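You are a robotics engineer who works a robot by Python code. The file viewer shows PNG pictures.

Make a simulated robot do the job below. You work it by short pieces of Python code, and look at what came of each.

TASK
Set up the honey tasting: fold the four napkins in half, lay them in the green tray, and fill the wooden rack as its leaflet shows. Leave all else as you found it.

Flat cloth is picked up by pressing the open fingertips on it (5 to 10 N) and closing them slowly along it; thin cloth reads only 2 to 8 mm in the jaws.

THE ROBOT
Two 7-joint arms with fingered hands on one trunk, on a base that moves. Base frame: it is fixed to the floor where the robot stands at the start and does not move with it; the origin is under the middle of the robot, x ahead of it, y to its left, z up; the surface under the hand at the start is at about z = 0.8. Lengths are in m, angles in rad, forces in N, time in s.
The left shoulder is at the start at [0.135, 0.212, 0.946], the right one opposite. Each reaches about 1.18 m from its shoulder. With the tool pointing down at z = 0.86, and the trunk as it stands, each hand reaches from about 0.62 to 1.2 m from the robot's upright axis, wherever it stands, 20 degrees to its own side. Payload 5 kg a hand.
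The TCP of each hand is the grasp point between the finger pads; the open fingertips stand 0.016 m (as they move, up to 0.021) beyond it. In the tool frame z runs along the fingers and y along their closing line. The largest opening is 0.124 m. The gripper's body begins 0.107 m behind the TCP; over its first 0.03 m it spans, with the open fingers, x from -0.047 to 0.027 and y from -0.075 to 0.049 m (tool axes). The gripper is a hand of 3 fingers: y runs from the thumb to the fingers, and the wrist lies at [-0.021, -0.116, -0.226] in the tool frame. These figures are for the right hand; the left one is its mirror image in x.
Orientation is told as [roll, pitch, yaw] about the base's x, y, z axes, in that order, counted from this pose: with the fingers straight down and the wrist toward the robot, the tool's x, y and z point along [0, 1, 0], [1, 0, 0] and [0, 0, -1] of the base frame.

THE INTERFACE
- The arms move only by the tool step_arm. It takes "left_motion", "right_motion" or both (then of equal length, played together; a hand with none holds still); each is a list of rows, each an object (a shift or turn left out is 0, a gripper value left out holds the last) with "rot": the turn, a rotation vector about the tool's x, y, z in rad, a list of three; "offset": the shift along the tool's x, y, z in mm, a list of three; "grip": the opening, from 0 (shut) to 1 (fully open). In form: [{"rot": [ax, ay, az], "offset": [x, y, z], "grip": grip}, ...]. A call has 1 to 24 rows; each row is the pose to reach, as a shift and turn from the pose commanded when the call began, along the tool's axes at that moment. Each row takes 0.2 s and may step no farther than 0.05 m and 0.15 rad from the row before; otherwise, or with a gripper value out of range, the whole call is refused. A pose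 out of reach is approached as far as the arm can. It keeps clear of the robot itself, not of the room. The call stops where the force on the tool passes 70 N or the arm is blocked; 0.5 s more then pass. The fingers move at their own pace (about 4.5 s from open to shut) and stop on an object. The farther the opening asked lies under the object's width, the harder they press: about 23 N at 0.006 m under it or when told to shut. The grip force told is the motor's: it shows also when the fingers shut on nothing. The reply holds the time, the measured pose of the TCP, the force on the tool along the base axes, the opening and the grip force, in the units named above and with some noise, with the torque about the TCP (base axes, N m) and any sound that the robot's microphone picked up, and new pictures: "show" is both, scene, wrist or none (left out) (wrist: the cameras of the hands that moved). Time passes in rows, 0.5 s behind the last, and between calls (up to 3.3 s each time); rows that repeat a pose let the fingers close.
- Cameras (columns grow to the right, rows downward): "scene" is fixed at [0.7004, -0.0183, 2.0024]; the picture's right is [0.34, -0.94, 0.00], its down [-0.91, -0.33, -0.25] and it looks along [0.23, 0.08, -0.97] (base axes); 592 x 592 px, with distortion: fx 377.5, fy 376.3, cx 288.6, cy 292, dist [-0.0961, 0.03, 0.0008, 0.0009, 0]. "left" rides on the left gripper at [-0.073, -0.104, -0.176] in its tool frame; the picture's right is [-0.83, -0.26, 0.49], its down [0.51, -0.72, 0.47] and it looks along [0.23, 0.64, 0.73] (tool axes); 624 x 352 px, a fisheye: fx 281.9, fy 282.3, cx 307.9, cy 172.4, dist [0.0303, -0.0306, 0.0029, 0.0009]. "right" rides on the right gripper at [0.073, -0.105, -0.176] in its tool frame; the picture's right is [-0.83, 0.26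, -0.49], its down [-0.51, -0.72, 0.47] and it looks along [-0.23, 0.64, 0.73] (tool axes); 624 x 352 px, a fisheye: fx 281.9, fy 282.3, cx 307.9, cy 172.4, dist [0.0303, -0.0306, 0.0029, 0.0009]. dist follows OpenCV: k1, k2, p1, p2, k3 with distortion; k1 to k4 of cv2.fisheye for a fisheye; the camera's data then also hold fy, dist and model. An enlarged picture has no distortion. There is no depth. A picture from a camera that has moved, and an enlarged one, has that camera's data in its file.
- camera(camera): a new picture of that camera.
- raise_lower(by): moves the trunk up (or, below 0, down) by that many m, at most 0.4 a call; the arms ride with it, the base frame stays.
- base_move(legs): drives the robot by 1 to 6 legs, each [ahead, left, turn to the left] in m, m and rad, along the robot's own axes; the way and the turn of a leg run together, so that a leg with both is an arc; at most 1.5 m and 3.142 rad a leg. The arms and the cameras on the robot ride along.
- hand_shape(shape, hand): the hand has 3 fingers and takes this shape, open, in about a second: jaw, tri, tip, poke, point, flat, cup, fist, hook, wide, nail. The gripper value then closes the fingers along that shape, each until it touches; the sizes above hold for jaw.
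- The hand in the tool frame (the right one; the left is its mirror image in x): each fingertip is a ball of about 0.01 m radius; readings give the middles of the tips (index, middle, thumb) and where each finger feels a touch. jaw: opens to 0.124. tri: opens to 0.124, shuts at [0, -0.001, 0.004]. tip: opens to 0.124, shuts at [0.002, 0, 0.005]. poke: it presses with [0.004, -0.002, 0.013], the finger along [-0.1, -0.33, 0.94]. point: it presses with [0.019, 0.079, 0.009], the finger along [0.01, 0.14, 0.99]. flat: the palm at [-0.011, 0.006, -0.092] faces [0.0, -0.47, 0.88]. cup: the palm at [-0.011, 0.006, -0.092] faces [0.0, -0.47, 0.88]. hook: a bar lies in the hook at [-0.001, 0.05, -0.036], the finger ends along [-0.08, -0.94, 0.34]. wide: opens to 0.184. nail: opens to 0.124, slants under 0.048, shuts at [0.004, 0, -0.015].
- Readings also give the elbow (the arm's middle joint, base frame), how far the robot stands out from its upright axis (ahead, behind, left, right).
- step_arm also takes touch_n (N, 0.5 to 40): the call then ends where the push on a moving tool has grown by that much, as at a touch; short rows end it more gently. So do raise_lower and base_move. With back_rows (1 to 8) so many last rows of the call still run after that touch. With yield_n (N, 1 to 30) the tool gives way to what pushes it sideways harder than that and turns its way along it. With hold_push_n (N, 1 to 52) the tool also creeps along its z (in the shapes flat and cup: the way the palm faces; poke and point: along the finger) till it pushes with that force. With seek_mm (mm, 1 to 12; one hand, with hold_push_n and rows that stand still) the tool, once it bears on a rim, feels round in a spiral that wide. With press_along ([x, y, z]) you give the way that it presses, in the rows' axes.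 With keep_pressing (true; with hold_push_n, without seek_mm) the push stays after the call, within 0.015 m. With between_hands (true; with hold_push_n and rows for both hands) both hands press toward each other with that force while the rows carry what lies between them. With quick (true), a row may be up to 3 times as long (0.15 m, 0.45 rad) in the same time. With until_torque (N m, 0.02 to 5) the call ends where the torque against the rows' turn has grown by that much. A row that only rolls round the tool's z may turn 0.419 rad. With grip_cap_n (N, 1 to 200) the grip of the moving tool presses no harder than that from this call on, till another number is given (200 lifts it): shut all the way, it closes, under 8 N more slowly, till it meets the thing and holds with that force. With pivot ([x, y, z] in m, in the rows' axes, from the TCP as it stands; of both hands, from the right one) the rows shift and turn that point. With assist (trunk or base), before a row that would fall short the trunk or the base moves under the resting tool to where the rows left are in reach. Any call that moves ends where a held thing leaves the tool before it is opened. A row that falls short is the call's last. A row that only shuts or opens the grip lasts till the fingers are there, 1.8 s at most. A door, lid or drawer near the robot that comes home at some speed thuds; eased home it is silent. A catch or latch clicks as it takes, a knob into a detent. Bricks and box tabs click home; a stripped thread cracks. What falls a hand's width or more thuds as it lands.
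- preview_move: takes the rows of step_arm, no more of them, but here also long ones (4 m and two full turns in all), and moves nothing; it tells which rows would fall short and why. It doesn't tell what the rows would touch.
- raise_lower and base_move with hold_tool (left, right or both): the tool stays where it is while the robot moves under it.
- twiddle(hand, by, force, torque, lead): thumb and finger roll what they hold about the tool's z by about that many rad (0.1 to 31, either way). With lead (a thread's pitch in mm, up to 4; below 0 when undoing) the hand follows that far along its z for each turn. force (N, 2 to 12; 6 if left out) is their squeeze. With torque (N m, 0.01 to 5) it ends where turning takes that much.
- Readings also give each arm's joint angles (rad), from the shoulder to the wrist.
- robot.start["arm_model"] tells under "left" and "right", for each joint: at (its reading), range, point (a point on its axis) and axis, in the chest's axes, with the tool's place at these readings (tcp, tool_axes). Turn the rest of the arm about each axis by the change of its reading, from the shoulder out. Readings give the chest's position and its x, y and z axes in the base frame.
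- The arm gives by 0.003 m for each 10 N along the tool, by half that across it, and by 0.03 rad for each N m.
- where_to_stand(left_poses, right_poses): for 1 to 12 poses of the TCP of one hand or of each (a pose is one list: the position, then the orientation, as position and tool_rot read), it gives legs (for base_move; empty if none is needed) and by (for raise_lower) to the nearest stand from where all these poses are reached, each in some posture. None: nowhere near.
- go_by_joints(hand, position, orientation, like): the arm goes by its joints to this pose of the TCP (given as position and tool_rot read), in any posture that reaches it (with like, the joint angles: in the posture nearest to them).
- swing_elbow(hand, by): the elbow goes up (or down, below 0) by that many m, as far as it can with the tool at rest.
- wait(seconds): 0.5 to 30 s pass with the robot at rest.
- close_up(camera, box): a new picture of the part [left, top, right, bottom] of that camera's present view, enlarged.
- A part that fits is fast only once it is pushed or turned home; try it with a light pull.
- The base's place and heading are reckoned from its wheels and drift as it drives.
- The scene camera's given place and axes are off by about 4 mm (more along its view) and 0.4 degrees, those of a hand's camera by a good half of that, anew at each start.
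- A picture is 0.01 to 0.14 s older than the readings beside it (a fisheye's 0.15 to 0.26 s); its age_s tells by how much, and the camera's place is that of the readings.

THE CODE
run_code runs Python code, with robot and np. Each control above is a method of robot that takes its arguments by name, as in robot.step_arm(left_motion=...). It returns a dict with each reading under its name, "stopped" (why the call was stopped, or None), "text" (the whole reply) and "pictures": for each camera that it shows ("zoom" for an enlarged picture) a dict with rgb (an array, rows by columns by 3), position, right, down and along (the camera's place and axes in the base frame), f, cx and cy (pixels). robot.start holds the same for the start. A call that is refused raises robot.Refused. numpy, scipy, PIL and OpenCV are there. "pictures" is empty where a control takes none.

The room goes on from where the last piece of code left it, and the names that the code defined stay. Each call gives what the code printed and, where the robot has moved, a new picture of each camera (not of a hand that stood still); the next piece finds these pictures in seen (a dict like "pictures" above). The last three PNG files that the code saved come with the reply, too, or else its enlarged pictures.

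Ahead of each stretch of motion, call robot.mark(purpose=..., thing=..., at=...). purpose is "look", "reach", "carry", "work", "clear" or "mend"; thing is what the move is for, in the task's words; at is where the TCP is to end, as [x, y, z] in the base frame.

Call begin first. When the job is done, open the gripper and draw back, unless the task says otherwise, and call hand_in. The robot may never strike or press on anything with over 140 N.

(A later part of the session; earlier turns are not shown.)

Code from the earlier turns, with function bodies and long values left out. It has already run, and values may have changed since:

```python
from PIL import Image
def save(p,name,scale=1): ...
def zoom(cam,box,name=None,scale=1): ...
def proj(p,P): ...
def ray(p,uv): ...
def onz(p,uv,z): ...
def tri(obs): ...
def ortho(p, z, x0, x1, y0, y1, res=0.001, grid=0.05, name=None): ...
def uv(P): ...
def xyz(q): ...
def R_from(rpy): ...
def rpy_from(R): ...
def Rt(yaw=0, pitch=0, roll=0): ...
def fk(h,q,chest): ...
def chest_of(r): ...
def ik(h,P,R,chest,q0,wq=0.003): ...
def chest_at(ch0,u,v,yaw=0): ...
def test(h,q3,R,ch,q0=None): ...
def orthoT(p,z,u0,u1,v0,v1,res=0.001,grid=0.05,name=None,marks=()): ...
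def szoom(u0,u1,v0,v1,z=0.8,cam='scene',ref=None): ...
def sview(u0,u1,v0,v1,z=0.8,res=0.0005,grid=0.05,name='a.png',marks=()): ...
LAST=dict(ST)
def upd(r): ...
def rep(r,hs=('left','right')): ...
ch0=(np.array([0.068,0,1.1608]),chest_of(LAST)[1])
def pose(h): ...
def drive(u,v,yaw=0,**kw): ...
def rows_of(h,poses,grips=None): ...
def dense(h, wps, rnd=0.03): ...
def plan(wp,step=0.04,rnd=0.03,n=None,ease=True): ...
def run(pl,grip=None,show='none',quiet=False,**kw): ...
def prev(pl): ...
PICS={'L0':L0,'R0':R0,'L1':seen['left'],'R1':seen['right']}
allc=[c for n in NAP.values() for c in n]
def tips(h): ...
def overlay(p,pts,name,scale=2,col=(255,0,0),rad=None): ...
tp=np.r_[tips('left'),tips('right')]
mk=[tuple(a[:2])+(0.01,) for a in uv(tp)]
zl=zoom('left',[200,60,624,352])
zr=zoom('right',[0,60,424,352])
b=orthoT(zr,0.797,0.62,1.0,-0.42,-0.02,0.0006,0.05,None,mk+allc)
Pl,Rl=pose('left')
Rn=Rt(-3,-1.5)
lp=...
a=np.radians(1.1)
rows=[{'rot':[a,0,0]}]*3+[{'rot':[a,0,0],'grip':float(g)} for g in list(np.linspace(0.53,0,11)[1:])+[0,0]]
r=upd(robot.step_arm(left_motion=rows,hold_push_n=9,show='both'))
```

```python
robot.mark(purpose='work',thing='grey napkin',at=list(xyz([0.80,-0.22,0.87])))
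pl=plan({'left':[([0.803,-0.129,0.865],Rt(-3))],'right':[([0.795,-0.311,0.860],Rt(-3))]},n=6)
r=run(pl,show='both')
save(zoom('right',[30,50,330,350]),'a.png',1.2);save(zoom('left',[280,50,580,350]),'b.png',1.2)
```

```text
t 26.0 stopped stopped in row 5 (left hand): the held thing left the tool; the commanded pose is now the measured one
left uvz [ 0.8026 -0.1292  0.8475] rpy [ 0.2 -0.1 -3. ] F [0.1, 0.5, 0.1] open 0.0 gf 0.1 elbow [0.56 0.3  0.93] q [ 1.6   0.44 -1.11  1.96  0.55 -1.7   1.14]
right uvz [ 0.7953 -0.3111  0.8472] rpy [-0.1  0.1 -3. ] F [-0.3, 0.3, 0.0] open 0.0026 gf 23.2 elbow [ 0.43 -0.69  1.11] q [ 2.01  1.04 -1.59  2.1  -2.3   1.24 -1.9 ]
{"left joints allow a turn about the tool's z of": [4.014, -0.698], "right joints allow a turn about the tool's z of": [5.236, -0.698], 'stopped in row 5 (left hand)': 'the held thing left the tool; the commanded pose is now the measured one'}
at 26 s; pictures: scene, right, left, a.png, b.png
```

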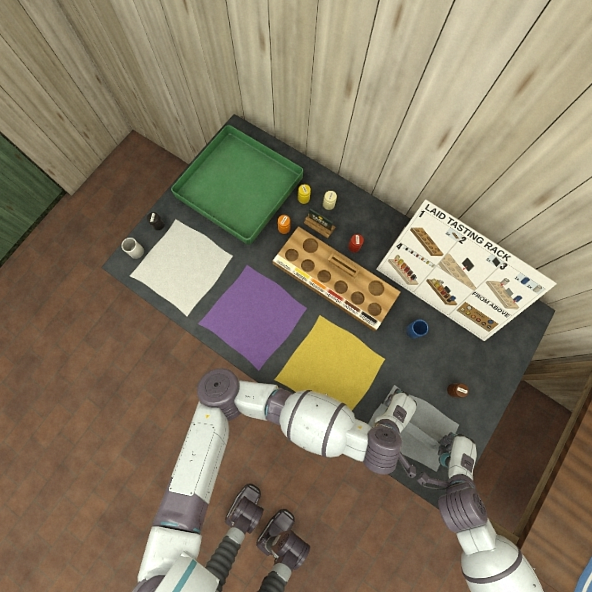

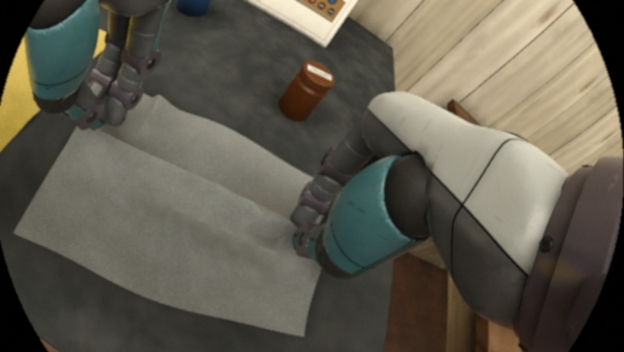

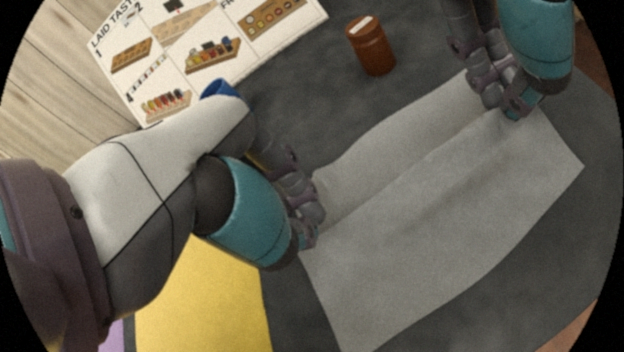

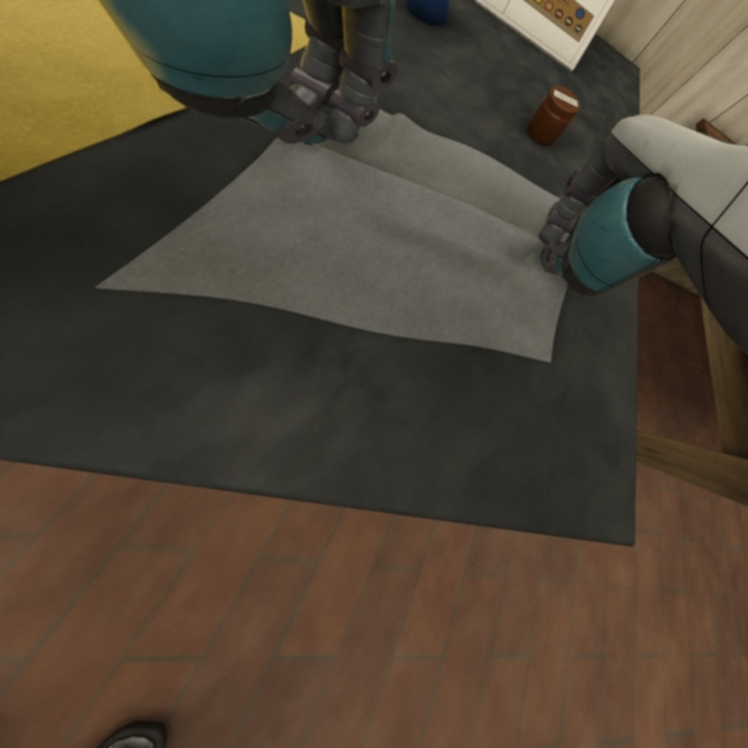

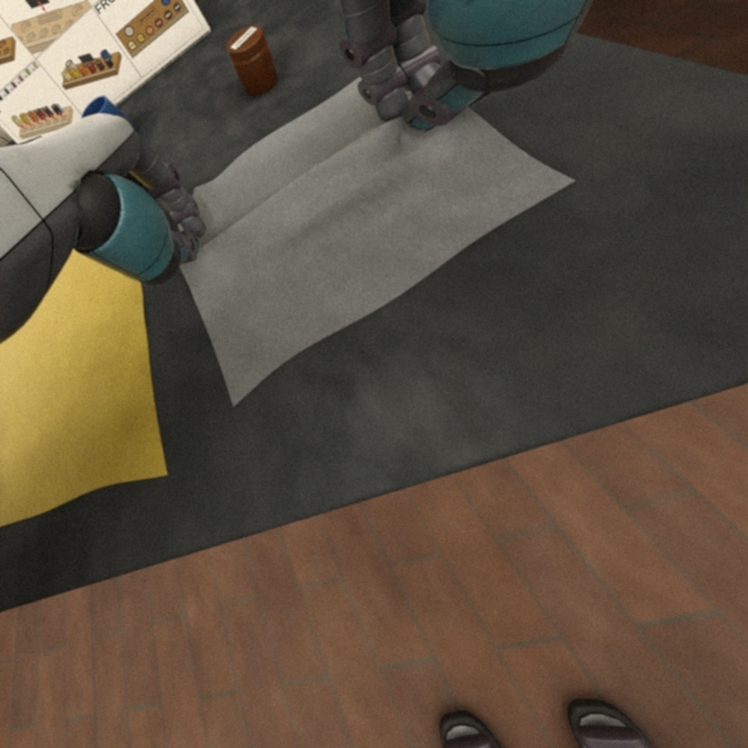

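```python
tp=np.r_[tips('left'),tips('right')]
mk=[tuple(a[:2])+(0.01,) for a in uv(tp)]
zl=zoom('left',[260,50,600,352]); zr=zoom('right',[0,50,340,352])
a=orthoT(zl,0.802,0.64,0.98,-0.40,-0.04,0.00055,0.05,None,mk+allc)
b=orthoT(zr,0.797,0.64,0.98,-0.40,-0.04,0.00055,0.05,None,mk+allc)
Image.fromarray(np.hstack([a,b])).save('a.png')
z1=zoom('right',[50,70,190,210],'b.png',1.4)
z2=zoom('scene',[360,375,470,485],'c.png',1.4)
```

```text
at 26 s; pictures: a.png, b.png, c.png
```

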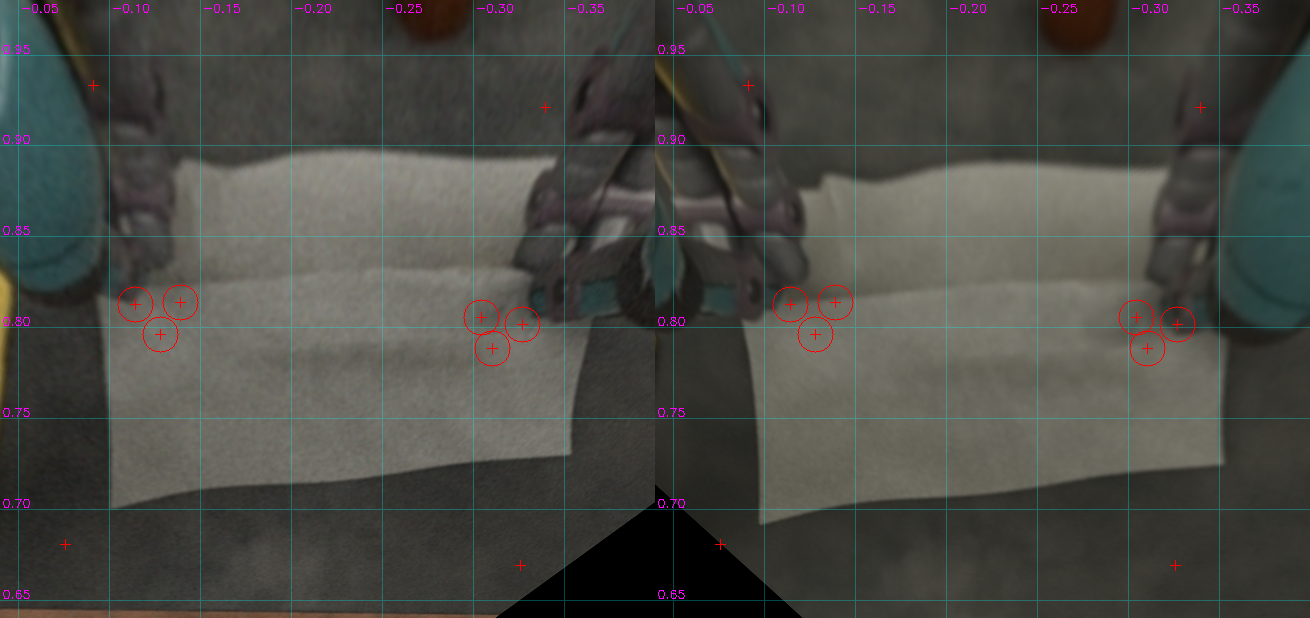

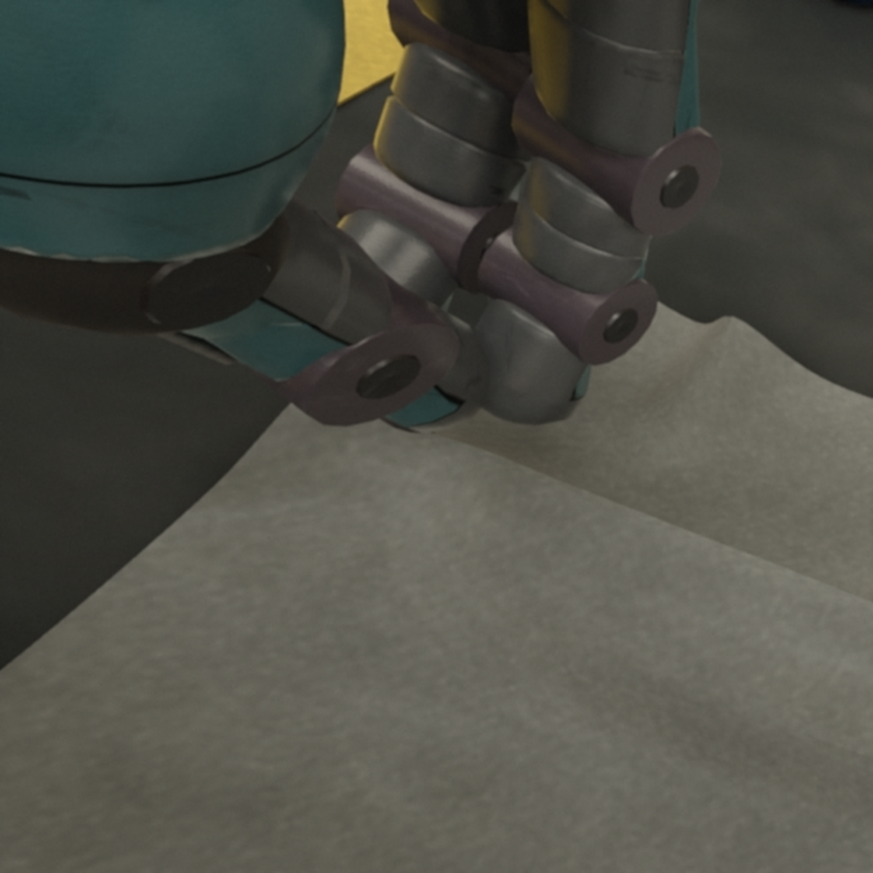

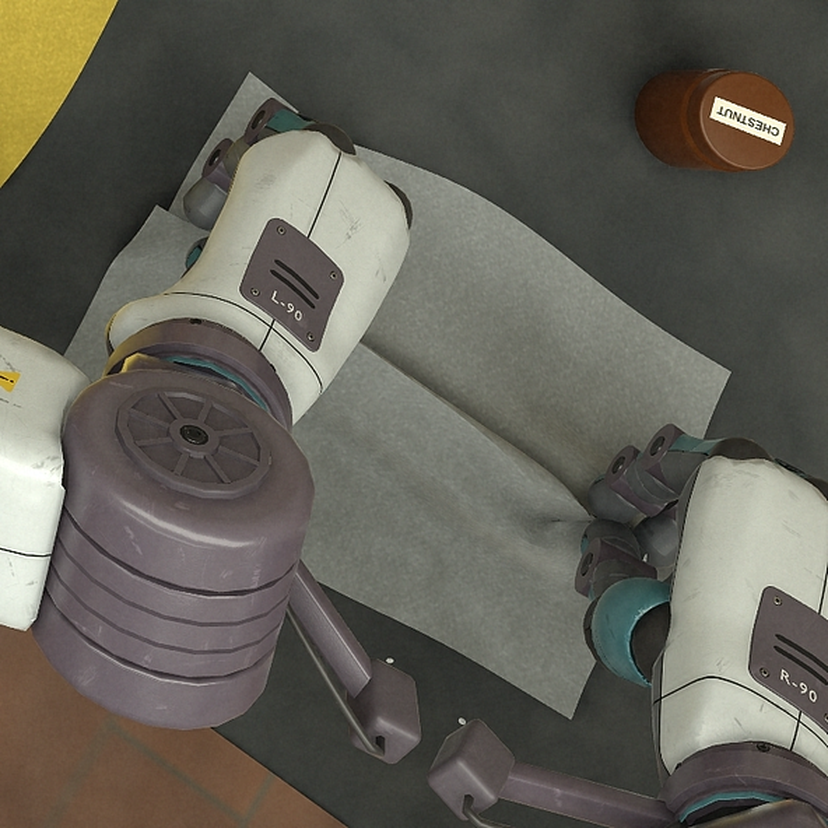

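```python
robot.mark(purpose='mend',thing='grey napkin',at=list(xyz([0.803,-0.129,0.84])))
pl=plan({'left':[([0.803,-0.129,0.850],Rt(-3))],'right':[([0.795,-0.311,0.885],Rt(-3))]},n=9,ease=False)
r=run(pl,grip={'left':0.45},show='both')
z1=zoom('right',[20,70,220,270],'a.png',1.4)
z2=zoom('scene',[360,375,470,485],'b.png',1.4)
```

```text
t 28.3 stopped None
left uvz [ 0.8028 -0.1291  0.8496] rpy [ 0.2 -0.1 -3. ] F [0.2, 0.0, -0.2] open 0.0545 gf 0.1 elbow [0.56 0.3  0.93] q [ 1.61  0.44 -1.11  1.96  0.55 -1.7   1.14]
right uvz [ 0.7954 -0.3111  0.8846] rpy [ 0.   0.1 -3. ] F [-0.1, 0.1, -0.2] open 0.0026 gf 22.9 elbow [ 0.43 -0.69  1.12] q [ 2.06  1.04 -1.55  2.11 -2.24  1.28 -1.93]
{"left joints allow a turn about the tool's z of": [4.014, -0.524], "right joints allow a turn about the tool's z of": [5.236, -0.698]}
at 28 s; pictures: scene, right, left, a.png, b.png
```

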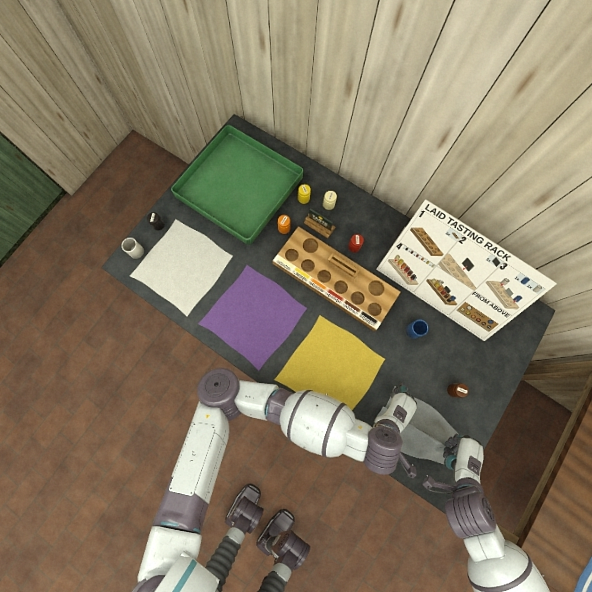

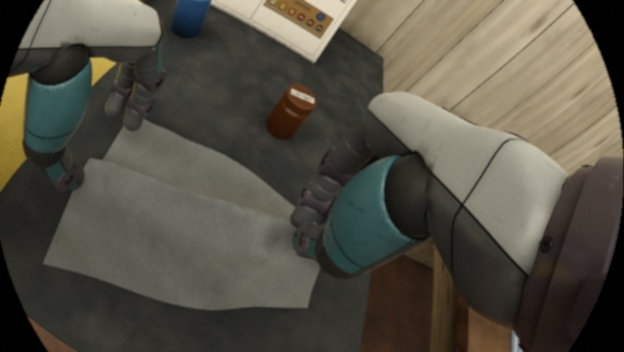

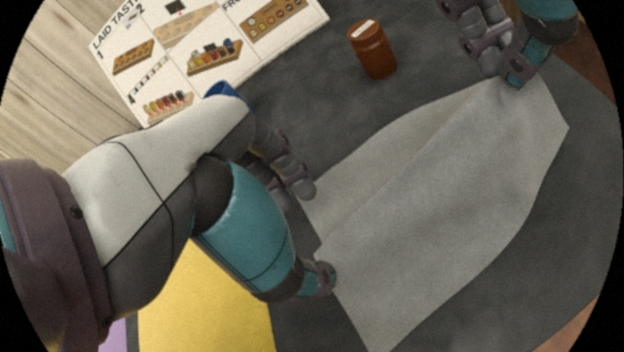

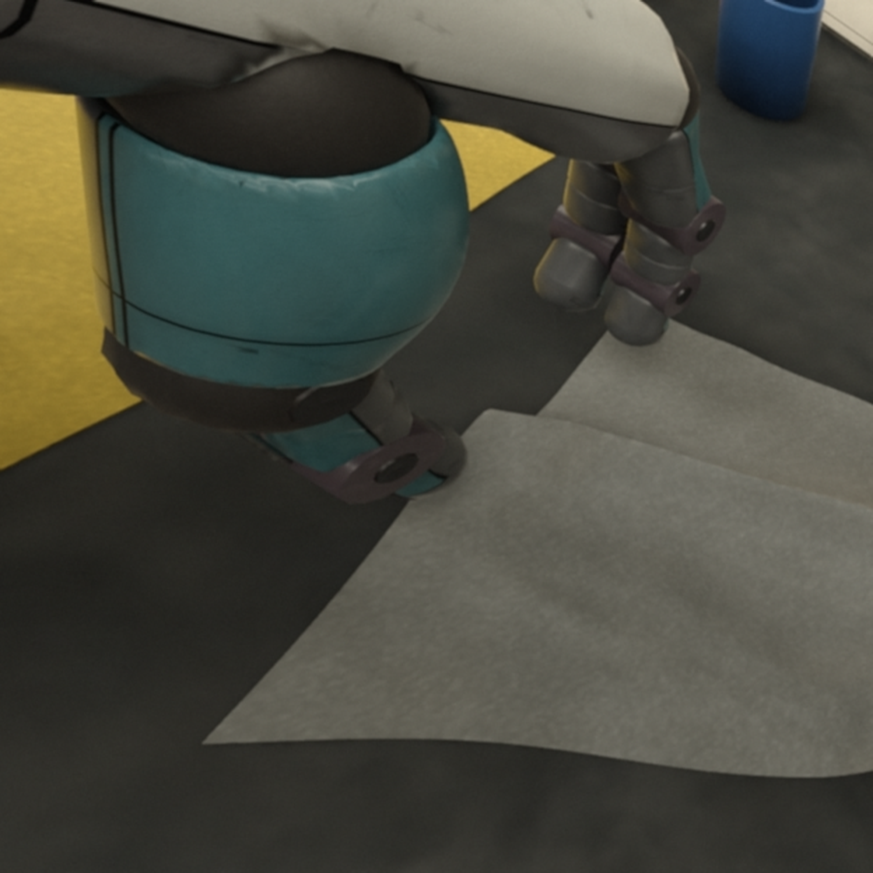

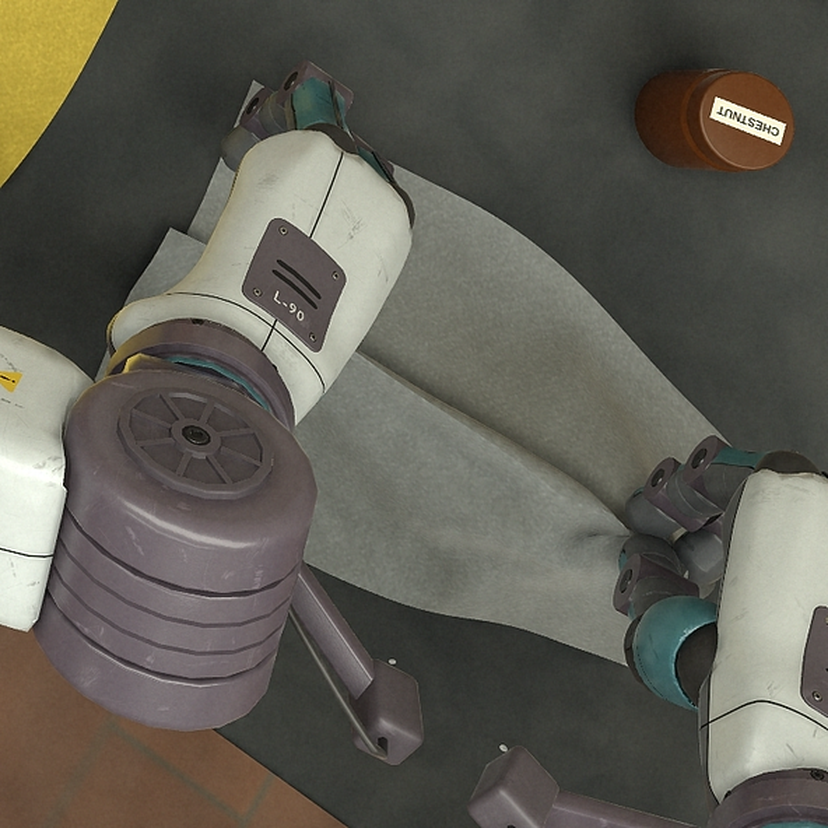

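```python
z3=zoom('left',[270,150,430,350],'a.png',1.4)
s=1.4
def px(x,y,s=1.4): return [(x+0.5)/s-0.5,(y+0.5)/s-0.5]
print(z1['rgb'].shape,z2['rgb'].shape,z3['rgb'].shape)
X,res=tri([(z1,px(487,409)),(seen['left'],[314,256])]); print(uv(X),res)
X,res=tri([(z1,px(487,409)),(z2,px(171,228))]); print(uv(X),res)
print('NL',uv(onz(z1,px(204,743),0.797)), 'FL',uv(onz(z2,px(254,81),0.80)))
```

```text
(624, 624, 3) (592, 592, 3) (624, 624, 3)
[ 0.7762 -0.1324  0.8604] [np.float64(0.0017432696018982966), np.float64(0.0017432696018986247)]
[ 0.798  -0.106   0.8032] [np.float64(0.0007253231139741547), np.float64(0.0007253231139742039)]
NL [[ 0.6871 -0.1196  0.797 ]] FL [[ 0.8728 -0.1047  0.8   ]]
at 28 s; pictures: a.png
```

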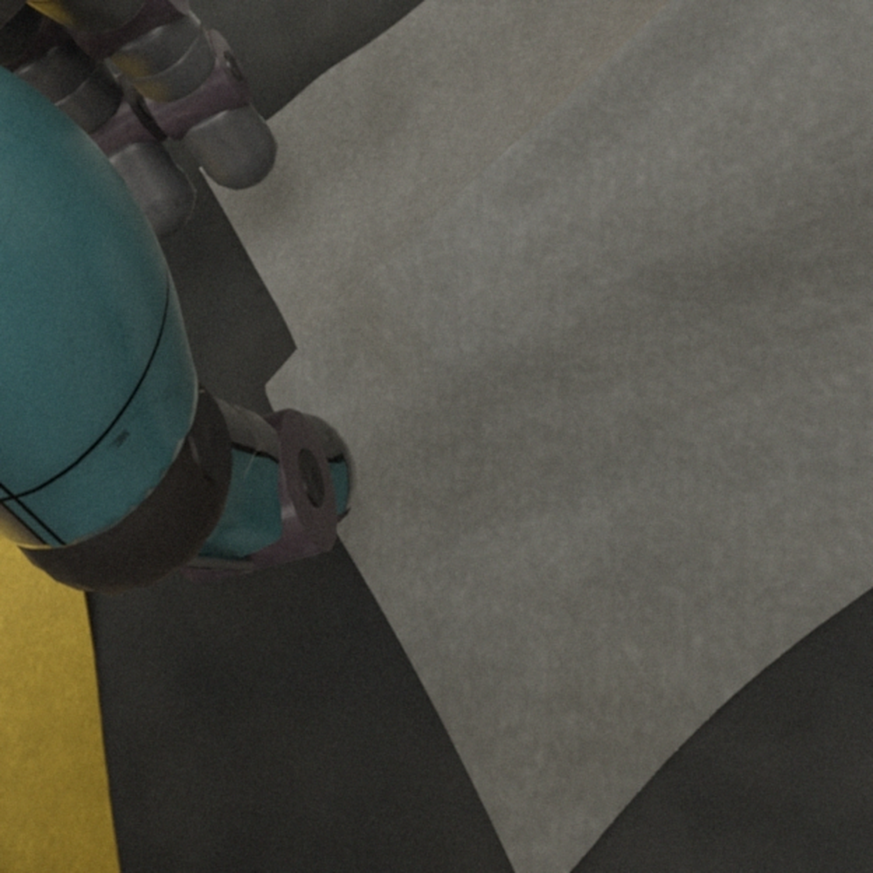

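```python
def sh(p,d):
    q=dict(p); q['position']=p['position']+xyz(d); return q
z1L=sh(z1,[0.007,-0.005,0.005]); z2L=sh(z2,[0.007,-0.013,0.002])
for obs in([(z1L,px(487,409)),(z3,px(265,387))],[(z1L,px(487,409)),(z2L,px(171,228))],[(z3,px(265,387)),(z2L,px(171,228))]):
    X,res=tri(obs); print(uv(X),np.round(res,4))
print('NL',uv(onz(z1L,px(204,743),0.802)),uv(onz(seen['left'],[371,356],0.802)),'FL',uv(onz(z2L,px(254,81),0.802)))
for zz in (0.81,0.82,0.83,0.84): print(zz,uv(onz(z3,px(265,387),zz)),uv(onz(z1L,px(487,409),zz)),uv(onz(z2L,px(171,228),zz)))
```

```text
[ 0.8034 -0.112   0.8111] [0.0003 0.0003]
[ 0.8027 -0.1158  0.8171] [0.002 0.002]
[ 0.8026 -0.1152  0.8173] [0.0023 0.0023]
NL [[ 0.6941 -0.1246  0.802 ]] [[ 0.7031 -0.122   0.802 ]] FL [[ 0.8798 -0.1177  0.802 ]]
0.81 [[ 0.8042 -0.1114  0.81  ]] [[ 0.8036 -0.1117  0.81  ]] [[ 0.8052 -0.1182  0.81  ]]
0.82 [[ 0.7991 -0.1153  0.82  ]] [[ 0.7997 -0.1166  0.82  ]] [[ 0.8043 -0.1159  0.82  ]]
0.83 [[ 0.7941 -0.1192  0.83  ]] [[ 0.7957 -0.1215  0.83  ]] [[ 0.8033 -0.1137  0.83  ]]
0.84 [[ 0.7891 -0.1231  0.84  ]] [[ 0.7918 -0.1264  0.84  ]] [[ 0.8023 -0.1114  0.84  ]]
at 28 s; pictures: none, as the robot has not moved
```

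```python
Rn=Rt(-3,9)
pl=plan({'left':[([0.808,-0.146,0.845],Rt(-3,5)),([0.806,-0.148,0.828],Rn)]},n=5,rnd=0.008)
r=prev(pl)
if 'every row is in reach' in r['text']:
    r=run(pl,show='both')
    z1=zoom('right',[40,70,240,270],'a.png',1.4); z3=zoom('left',[250,130,430,330],'b.png',1.4)
```

```text
every row is in reach
left fingertips at the last pose, as now bent (base frame): [[0.77, -0.375, 0.818], [0.778, -0.351, 0.818], [0.703, -0.343, 0.831]]
t 29.7 stopped None
left uvz [ 0.8064 -0.1481  0.8285] rpy [-0.4  9.1 -3.1] F [0.2, 0.5, 0.6] open 0.0545 gf 0.1 elbow [0.57 0.27 0.93] q [ 1.6   0.37 -1.08  1.83  0.67 -1.72  1.09]
{"left joints allow a turn about the tool's z of": [3.84, -1.92]}
at 30 s; pictures: scene, left, a.png, b.png
```

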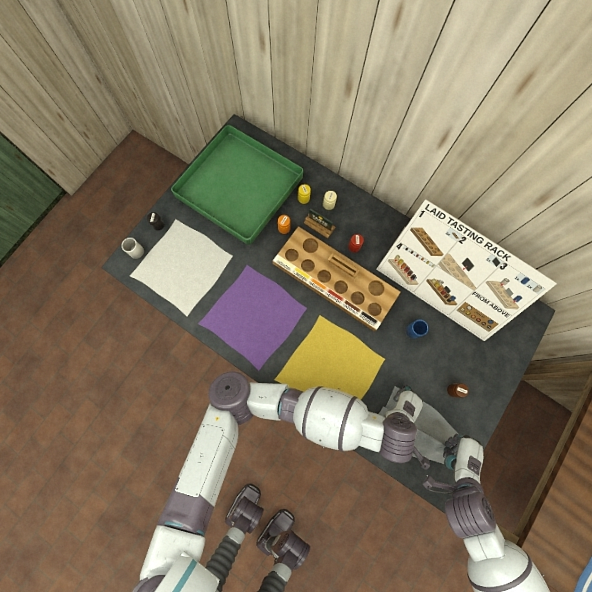

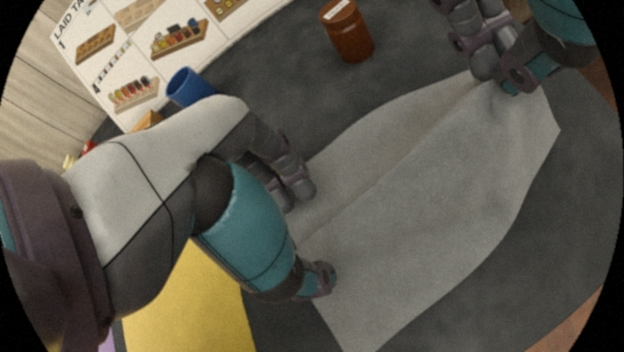

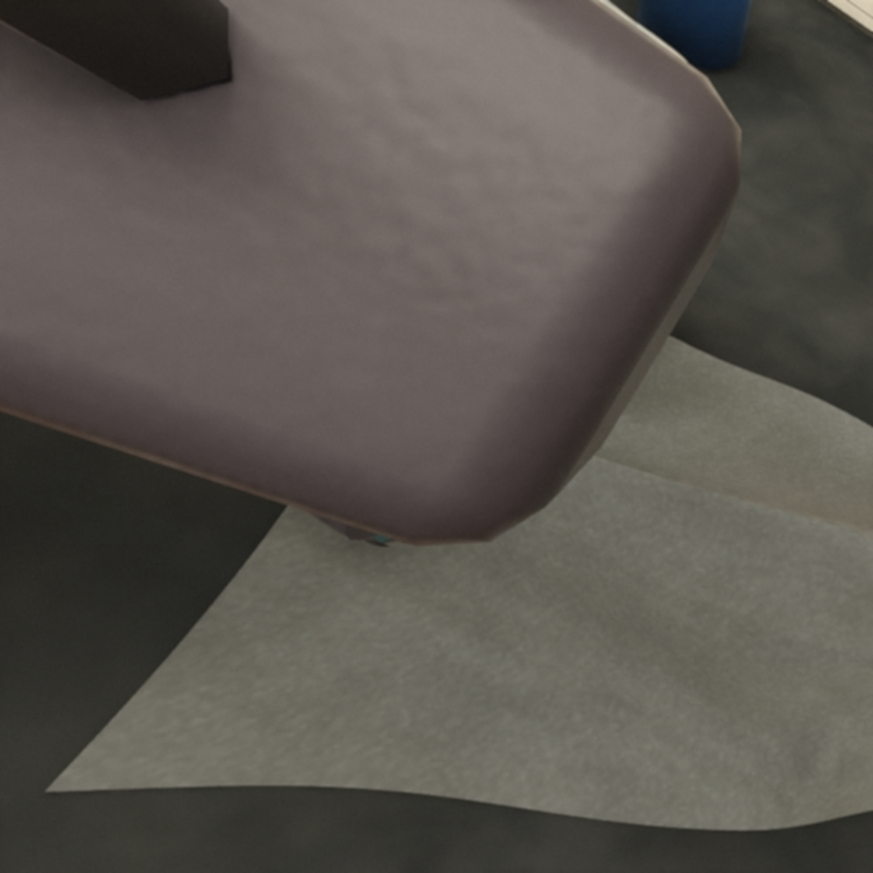

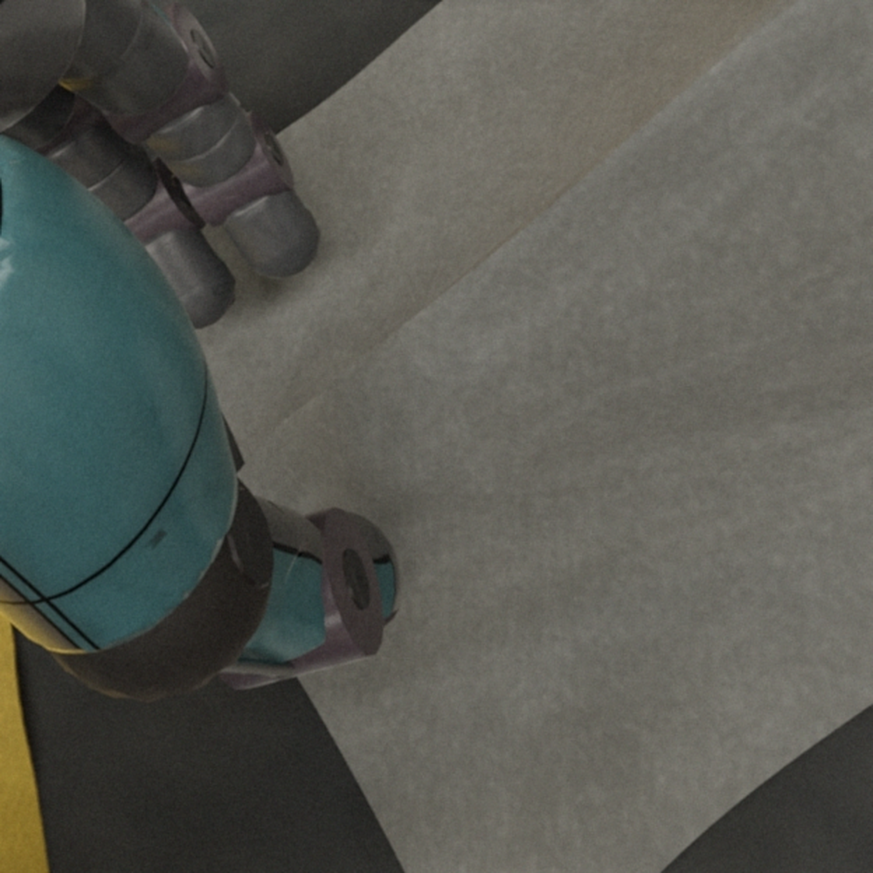

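```python
n=10
ps=[(xyz([0.806-0.016*min((i+1)/n,1),-0.148,0.8275-0.006*min((i+1)/n,1)]),Rn) for i in range(n+2)]
gs=[max(0.44*(1-(i+1)/n),0) for i in range(n+2)]
r=prev({'left':ps})
if 'every row is in reach' in r['text']:
    r=run({'left':ps},grip={'left':gs},show='both'); print(r['left_fingertips'])
    z3=zoom('left',[250,130,430,330],'b.png',1.4)
```

```text
every row is in reach
left fingertips at the last pose, as now bent (base frame): [[0.754, -0.37, 0.811], [0.763, -0.347, 0.811], [0.687, -0.339, 0.824]]
t 32.5 stopped None
left uvz [ 0.7901 -0.1478  0.8216] rpy [ 0.3  9.  -3.1] F [0.0, 0.2, 1.2] open 0.0 gf 22.6 elbow [0.57 0.27 0.92] q [ 1.59  0.38 -1.09  1.87  0.65 -1.74  1.11]
{'left_mean force': [0.05, 0.2, 0.83], 'right_mean force': [-0.11, 0.19, -0.07], "left joints allow a turn about the tool's z of": [4.014, -0.524]}
[[-0.009, 0.0045, 0.0063], [0.0159, 0.0029, 0.0055], [-0.0005, -0.0129, 0.0034]]
at 33 s; pictures: scene, left, b.png
```

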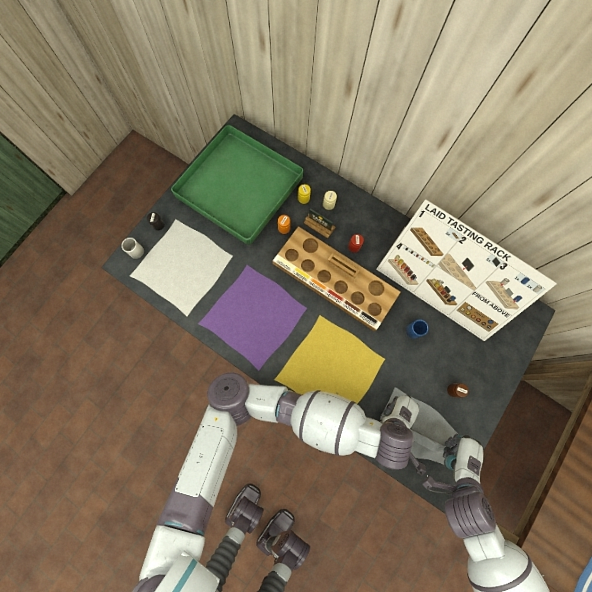

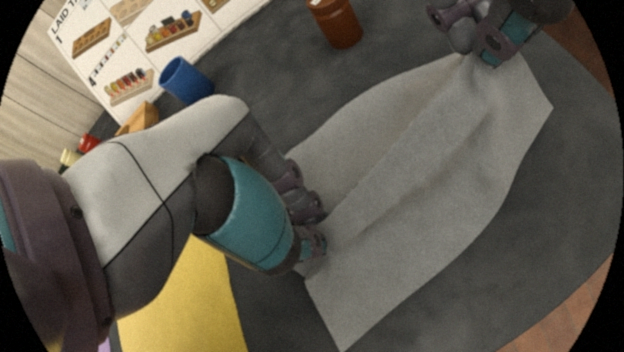

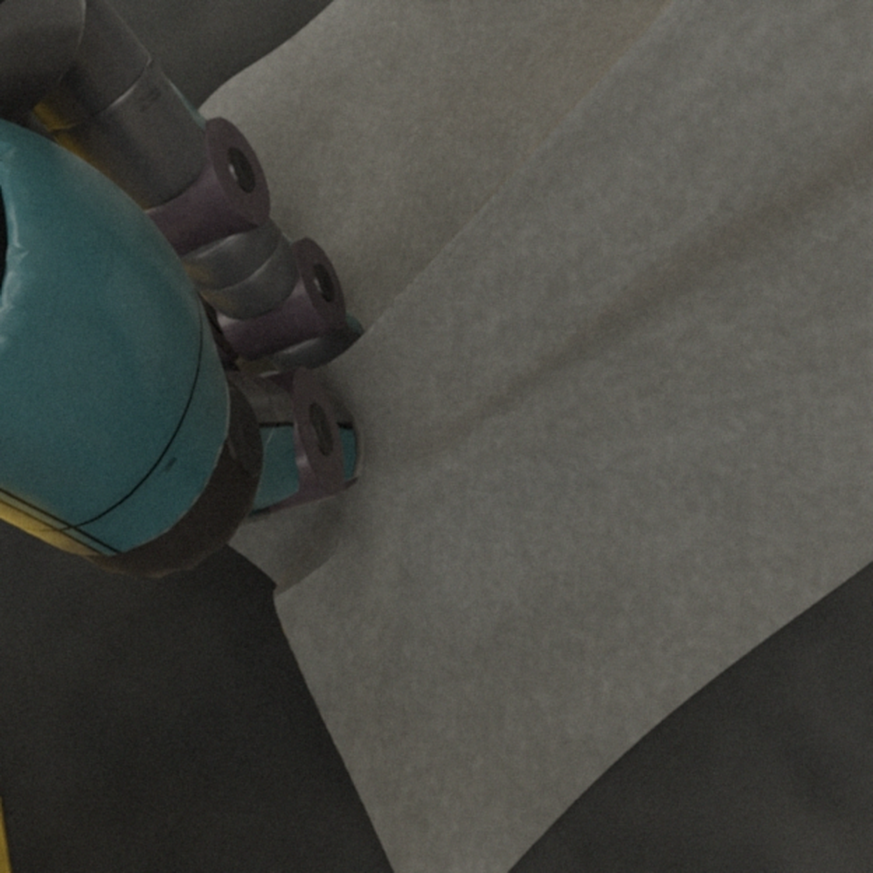

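```python
robot.mark(purpose='work',thing='grey napkin',at=list(xyz([0.80,-0.22,0.98])))
pl=plan({'left':[([0.797,-0.139,0.87],Rt(-8,3)),([0.803,-0.135,0.985],Rt(-8,0))],'right':[([0.795,-0.311,0.90],Rt(3)),([0.795,-0.311,0.93],Rt(4)),([0.795,-0.311,0.98],Rt(4))]},n=12,rnd=0.015)
r=prev(pl)
if 'every row is in reach' in r['text']:
    r=run(pl,show='both')
    z1=zoom('right',[20,50,340,352],'a.png',1.4); z3=zoom('left',[280,50,600,352],'b.png',1.4)
```

```text
every row is in reach
left fingertips at the last pose, as now bent (base frame): [[0.741, -0.35, 0.98], [0.745, -0.326, 0.981], [0.729, -0.337, 0.982]]
right fingertips at the last pose, as now bent (base frame): [[0.696, -0.505, 0.976], [0.689, -0.527, 0.977], [0.679, -0.508, 0.978]]
t 36.1 stopped None
left uvz [ 0.8028 -0.1349  0.9848] rpy [-0.1  0.  -7.7] F [-0.3, -1.2, -0.1] open 0.0 gf 22.9 elbow [0.6  0.28 1.  ] q [ 1.76  0.4  -0.99  1.96  0.74 -1.82  1.04]
right uvz [ 0.7946 -0.3111  0.9804] rpy [ 0.1 -0.4  3.8] F [-0.1, 0.7, 0.4] open 0.0026 gf 23.2 elbow [ 0.42 -0.7   1.16] q [ 2.18  1.07 -1.49  2.11 -2.04  1.29 -2.12]
{"left joints allow a turn about the tool's z of": [4.014, -1.92], "right joints allow a turn about the tool's z of": [5.411, -0.524]}
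at 37 s; pictures: scene, right, left, a.png, b.png
```

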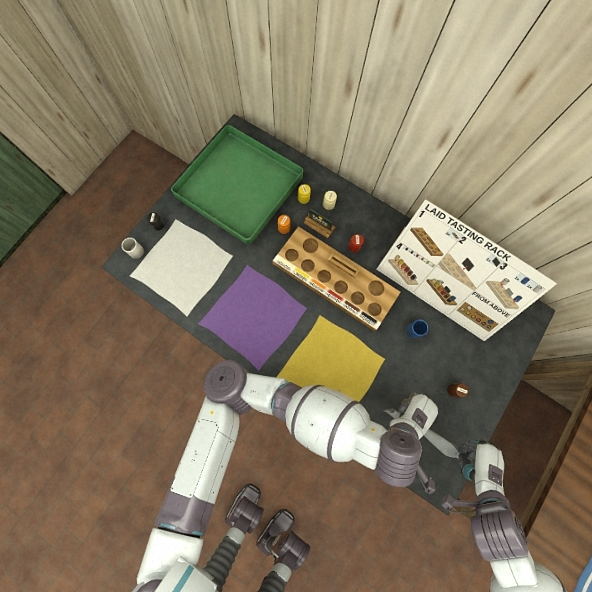

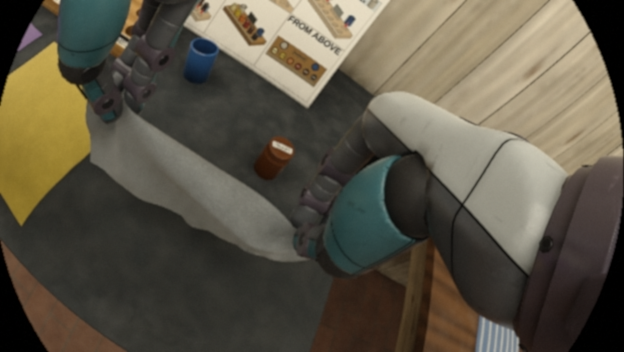

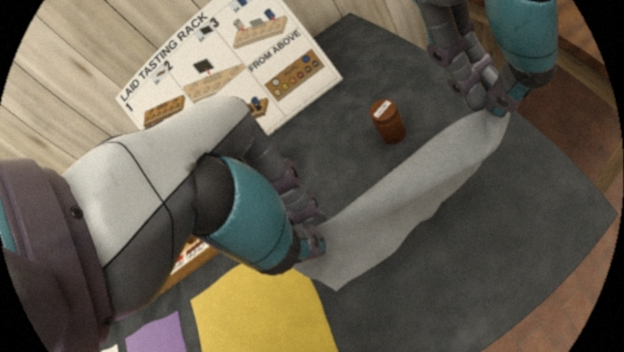

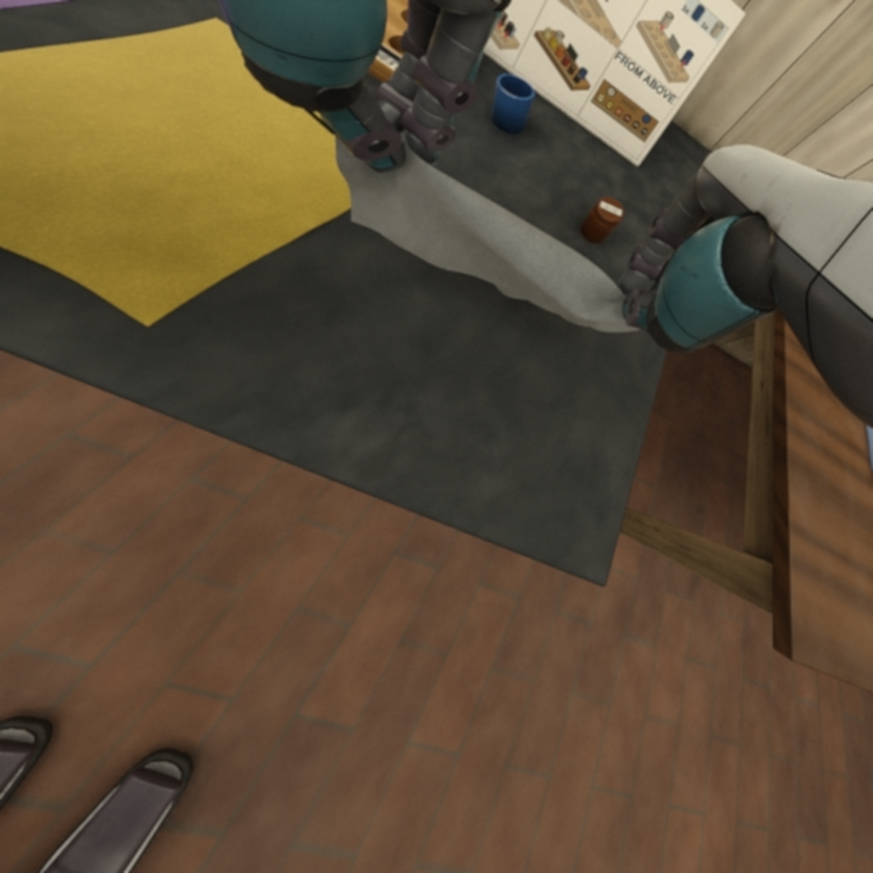

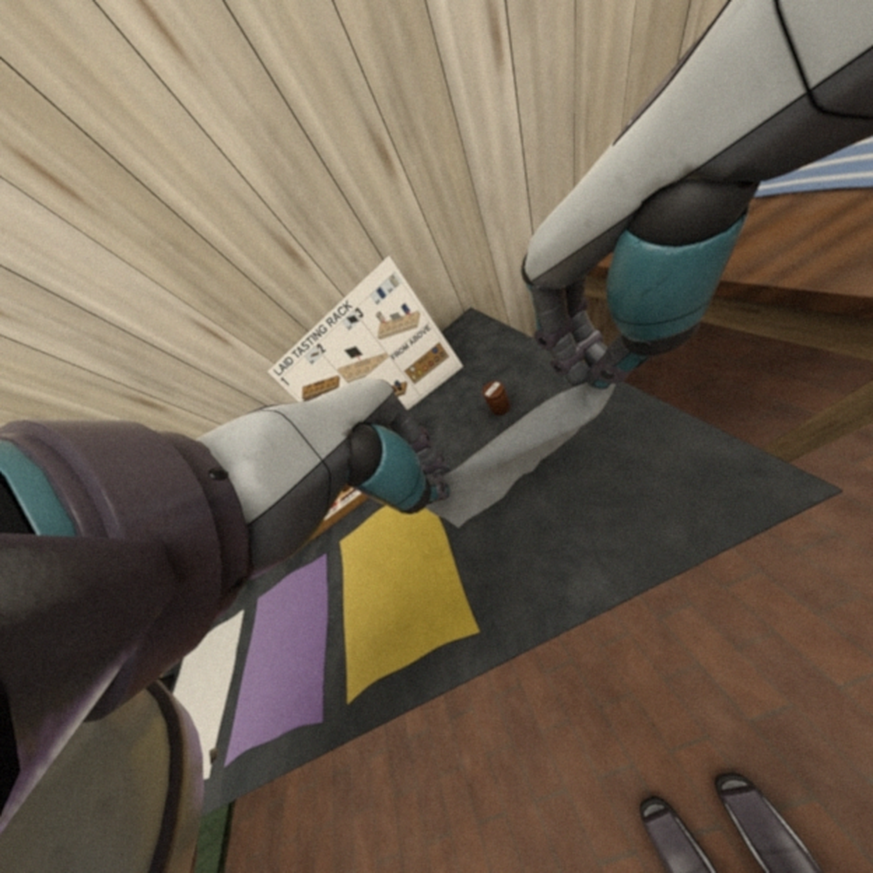

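```python
QL=np.array(LAST['left_joint angles']); QR=np.array(LAST['right_joint angles'])
for bu,bv in[(0.2,0.66),(0.24,0.66)]:
    ch=chest_at(ch0,bu,bv); print('base',bu,bv)
    ql,qr=QL,QR
    for tu,tz,pi in((1.28,0.97,-10),(1.25,0.90,-20),(1.17,0.83,-30),(1.02,0.97,0),(1.14,0.83,10)):
        ql=test('left',[tu,0.715+0.088,tz],Rt(-5,pi),ch,ql); qr=test('right',[tu,0.715-0.088,tz],Rt(6,pi),ch,qr)
robot.mark(purpose='carry',thing='grey napkin',at=list(xyz([1.17,0.715,0.83])))
r=drive(0.21,0.66); rep(r)
```

```text
base 0.2 0.66
left [1.28  0.803 0.97 ] err 0.000 0.000 q [ 1.9   0.35 -0.95  0.98  0.74 -1.11  0.43] margin 0.75 elbow [0.74 1.01 1.06]
right [1.28  0.627 0.97 ] err 0.000 0.000 q [ 2.15  0.27 -1.51  0.92 -2.09  0.93 -2.45] margin 0.55 elbow [0.76 0.35 1.15]
left [1.25  0.803 0.9  ] err 0.000 0.000 q [ 1.7   0.46 -0.94  1.26  0.52 -0.96  0.62] margin 0.86 elbow [0.69 1.06 0.98]
right [1.25  0.627 0.9  ] err 0.000 0.000 q [ 2.01  0.4  -1.51  1.21 -2.49  0.85 -2.12] margin 0.37 elbow [0.74 0.29 1.09]
left [1.17  0.803 0.83 ] err 0.000 0.000 q [ 1.42  0.57 -0.87  1.58  0.18 -0.88  0.85] margin 0.94 elbow [0.61 1.11 0.89]
right [1.17  0.627 0.83 ] err 0.002 0.022 q [ 2.37  0.36 -2.32  1.53 -2.86  0.79 -1.08] margin 0.00 elbow [0.74 0.31 1.23]
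left [1.02  0.803 0.97 ] err 0.000 0.000 q [ 1.67  0.63 -0.81  1.81  0.79 -1.63  0.72] margin 0.38 elbow [0.65 1.13 0.99]
right [1.02  0.627 0.97 ] err 0.000 0.000 q [ 2.62  0.51 -2.11  1.76 -1.86  0.94 -1.85] margin 0.35 elbow [0.68 0.24 1.33]
left [1.14  0.803 0.83 ] err 0.000 0.000 q [ 1.68  0.43 -0.89  1.25  0.78 -1.43  0.49] margin 0.58 elbow [0.69 1.05 0.97]
right [1.14  0.627 0.83 ] err 0.000 0.000 q [ 2.3   0.33 -2.04  1.2  -1.64  0.9  -2.28] margin 0.52 elbow [0.75 0.33 1.21]
base 0.24 0.66
left [1.28  0.803 0.97 ] err 0.000 0.000 q [ 1.85  0.43 -0.94  1.18  0.72 -1.18  0.51] margin 0.83 elbow [0.76 1.04 1.04]
right [1.28  0.627 0.97 ] err 0.000 0.000 q [ 2.15  0.36 -1.52  1.12 -2.15  0.99 -2.33] margin 0.68 elbow [0.78 0.31 1.15]
left [1.25  0.803 0.9  ] err 0.000 0.000 q [ 1.66  0.53 -0.93  1.41  0.5  -1.02  0.69] margin 0.93 elbow [0.71 1.09 0.97]
right [1.25  0.627 0.9  ] err 0.000 0.000 q [ 2.01  0.47 -1.52  1.37 -2.54  0.92 -2.03] margin 0.33 elbow [0.76 0.26 1.09]
left [1.17  0.803 0.83 ] err 0.000 0.000 q [ 1.39  0.63 -0.88  1.7   0.15 -0.93  0.91] margin 0.81 elbow [0.63 1.13 0.89]
right [1.17  0.627 0.83 ] err 0.003 0.033 q [ 2.46  0.33 -2.43  1.65 -2.86  0.85 -0.95] margin 0.00 elbow [0.77 0.32 1.27]
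left [1.02  0.803 0.97 ] err 0.000 0.000 q [ 1.64  0.67 -0.81  1.93  0.81 -1.66  0.79] margin 0.35 elbow [0.68 1.15 0.98]
right [1.02  0.627 0.97 ] err 0.000 0.000 q [ 2.73  0.5  -2.23  1.88 -1.86  0.88 -1.73] margin 0.23 elbow [0.7  0.25 1.37]
left [1.14  0.803 0.83 ] err 0.000 0.000 q [ 1.64  0.5  -0.9   1.41  0.79 -1.47  0.57] margin 0.54 elbow [0.72 1.08 0.96]
right [1.14  0.627 0.83 ] err 0.000 0.000 q [ 2.4   0.35 -2.17  1.36 -1.63  0.83 -2.15] margin 0.39 elbow [0.78 0.31 1.24]
base [0.2083 0.6491 0.    ] 0.006780162130354871
t 43.6 stopped None
left uvz [0.9328 0.6043 0.9845] rpy [-0.2  0.  -7.3] F [-0.1, -0.7, -0.1] open 0.0 gf 23.0 elbow [0.72 1.02 1.  ] q [ 1.76  0.4  -0.99  1.96  0.74 -1.82  1.04]
right uvz [0.926  0.4281 0.9802] rpy [ 0.  -0.3  4.2] F [0.2, 0.7, 0.0] open 0.0026 gf 22.8 elbow [0.56 0.04 1.16] q [ 2.18  1.07 -1.49  2.11 -2.04  1.29 -2.12]
at 44 s; pictures: scene, right, left
```

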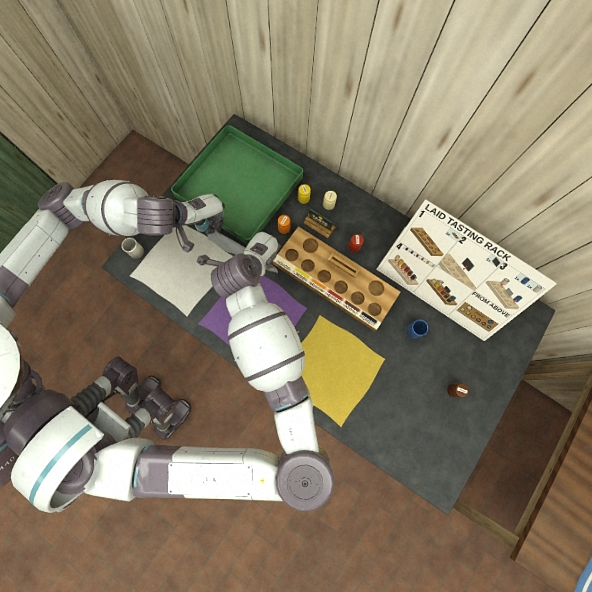

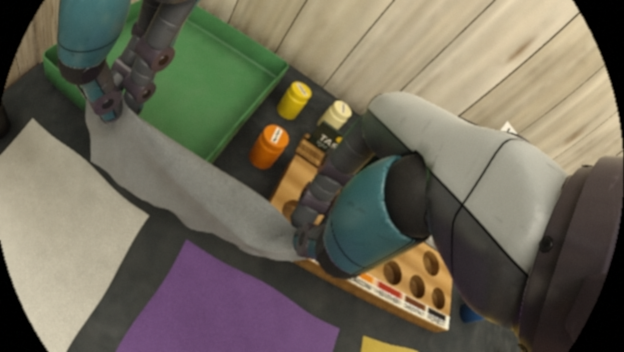

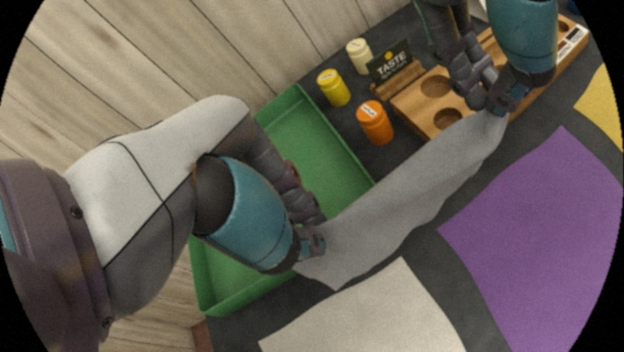

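```python
PICS['L3']=seen['left'];PICS['R3']=seen['right']
trayb=[(0.987,0.545),(0.987,0.885),(1.315,0.545),(1.315,0.885)]
a=orthoT(seen['left'],0.802,0.78,1.40,0.22,0.95,0.0011,0.05,None,allc+trayb)
b=orthoT(seen['right'],0.797,0.78,1.40,0.22,0.95,0.0011,0.05,None,allc+trayb)
Image.fromarray(np.hstack([a,b])).save('a.png')
```

```text
at 44 s; pictures: a.png
```

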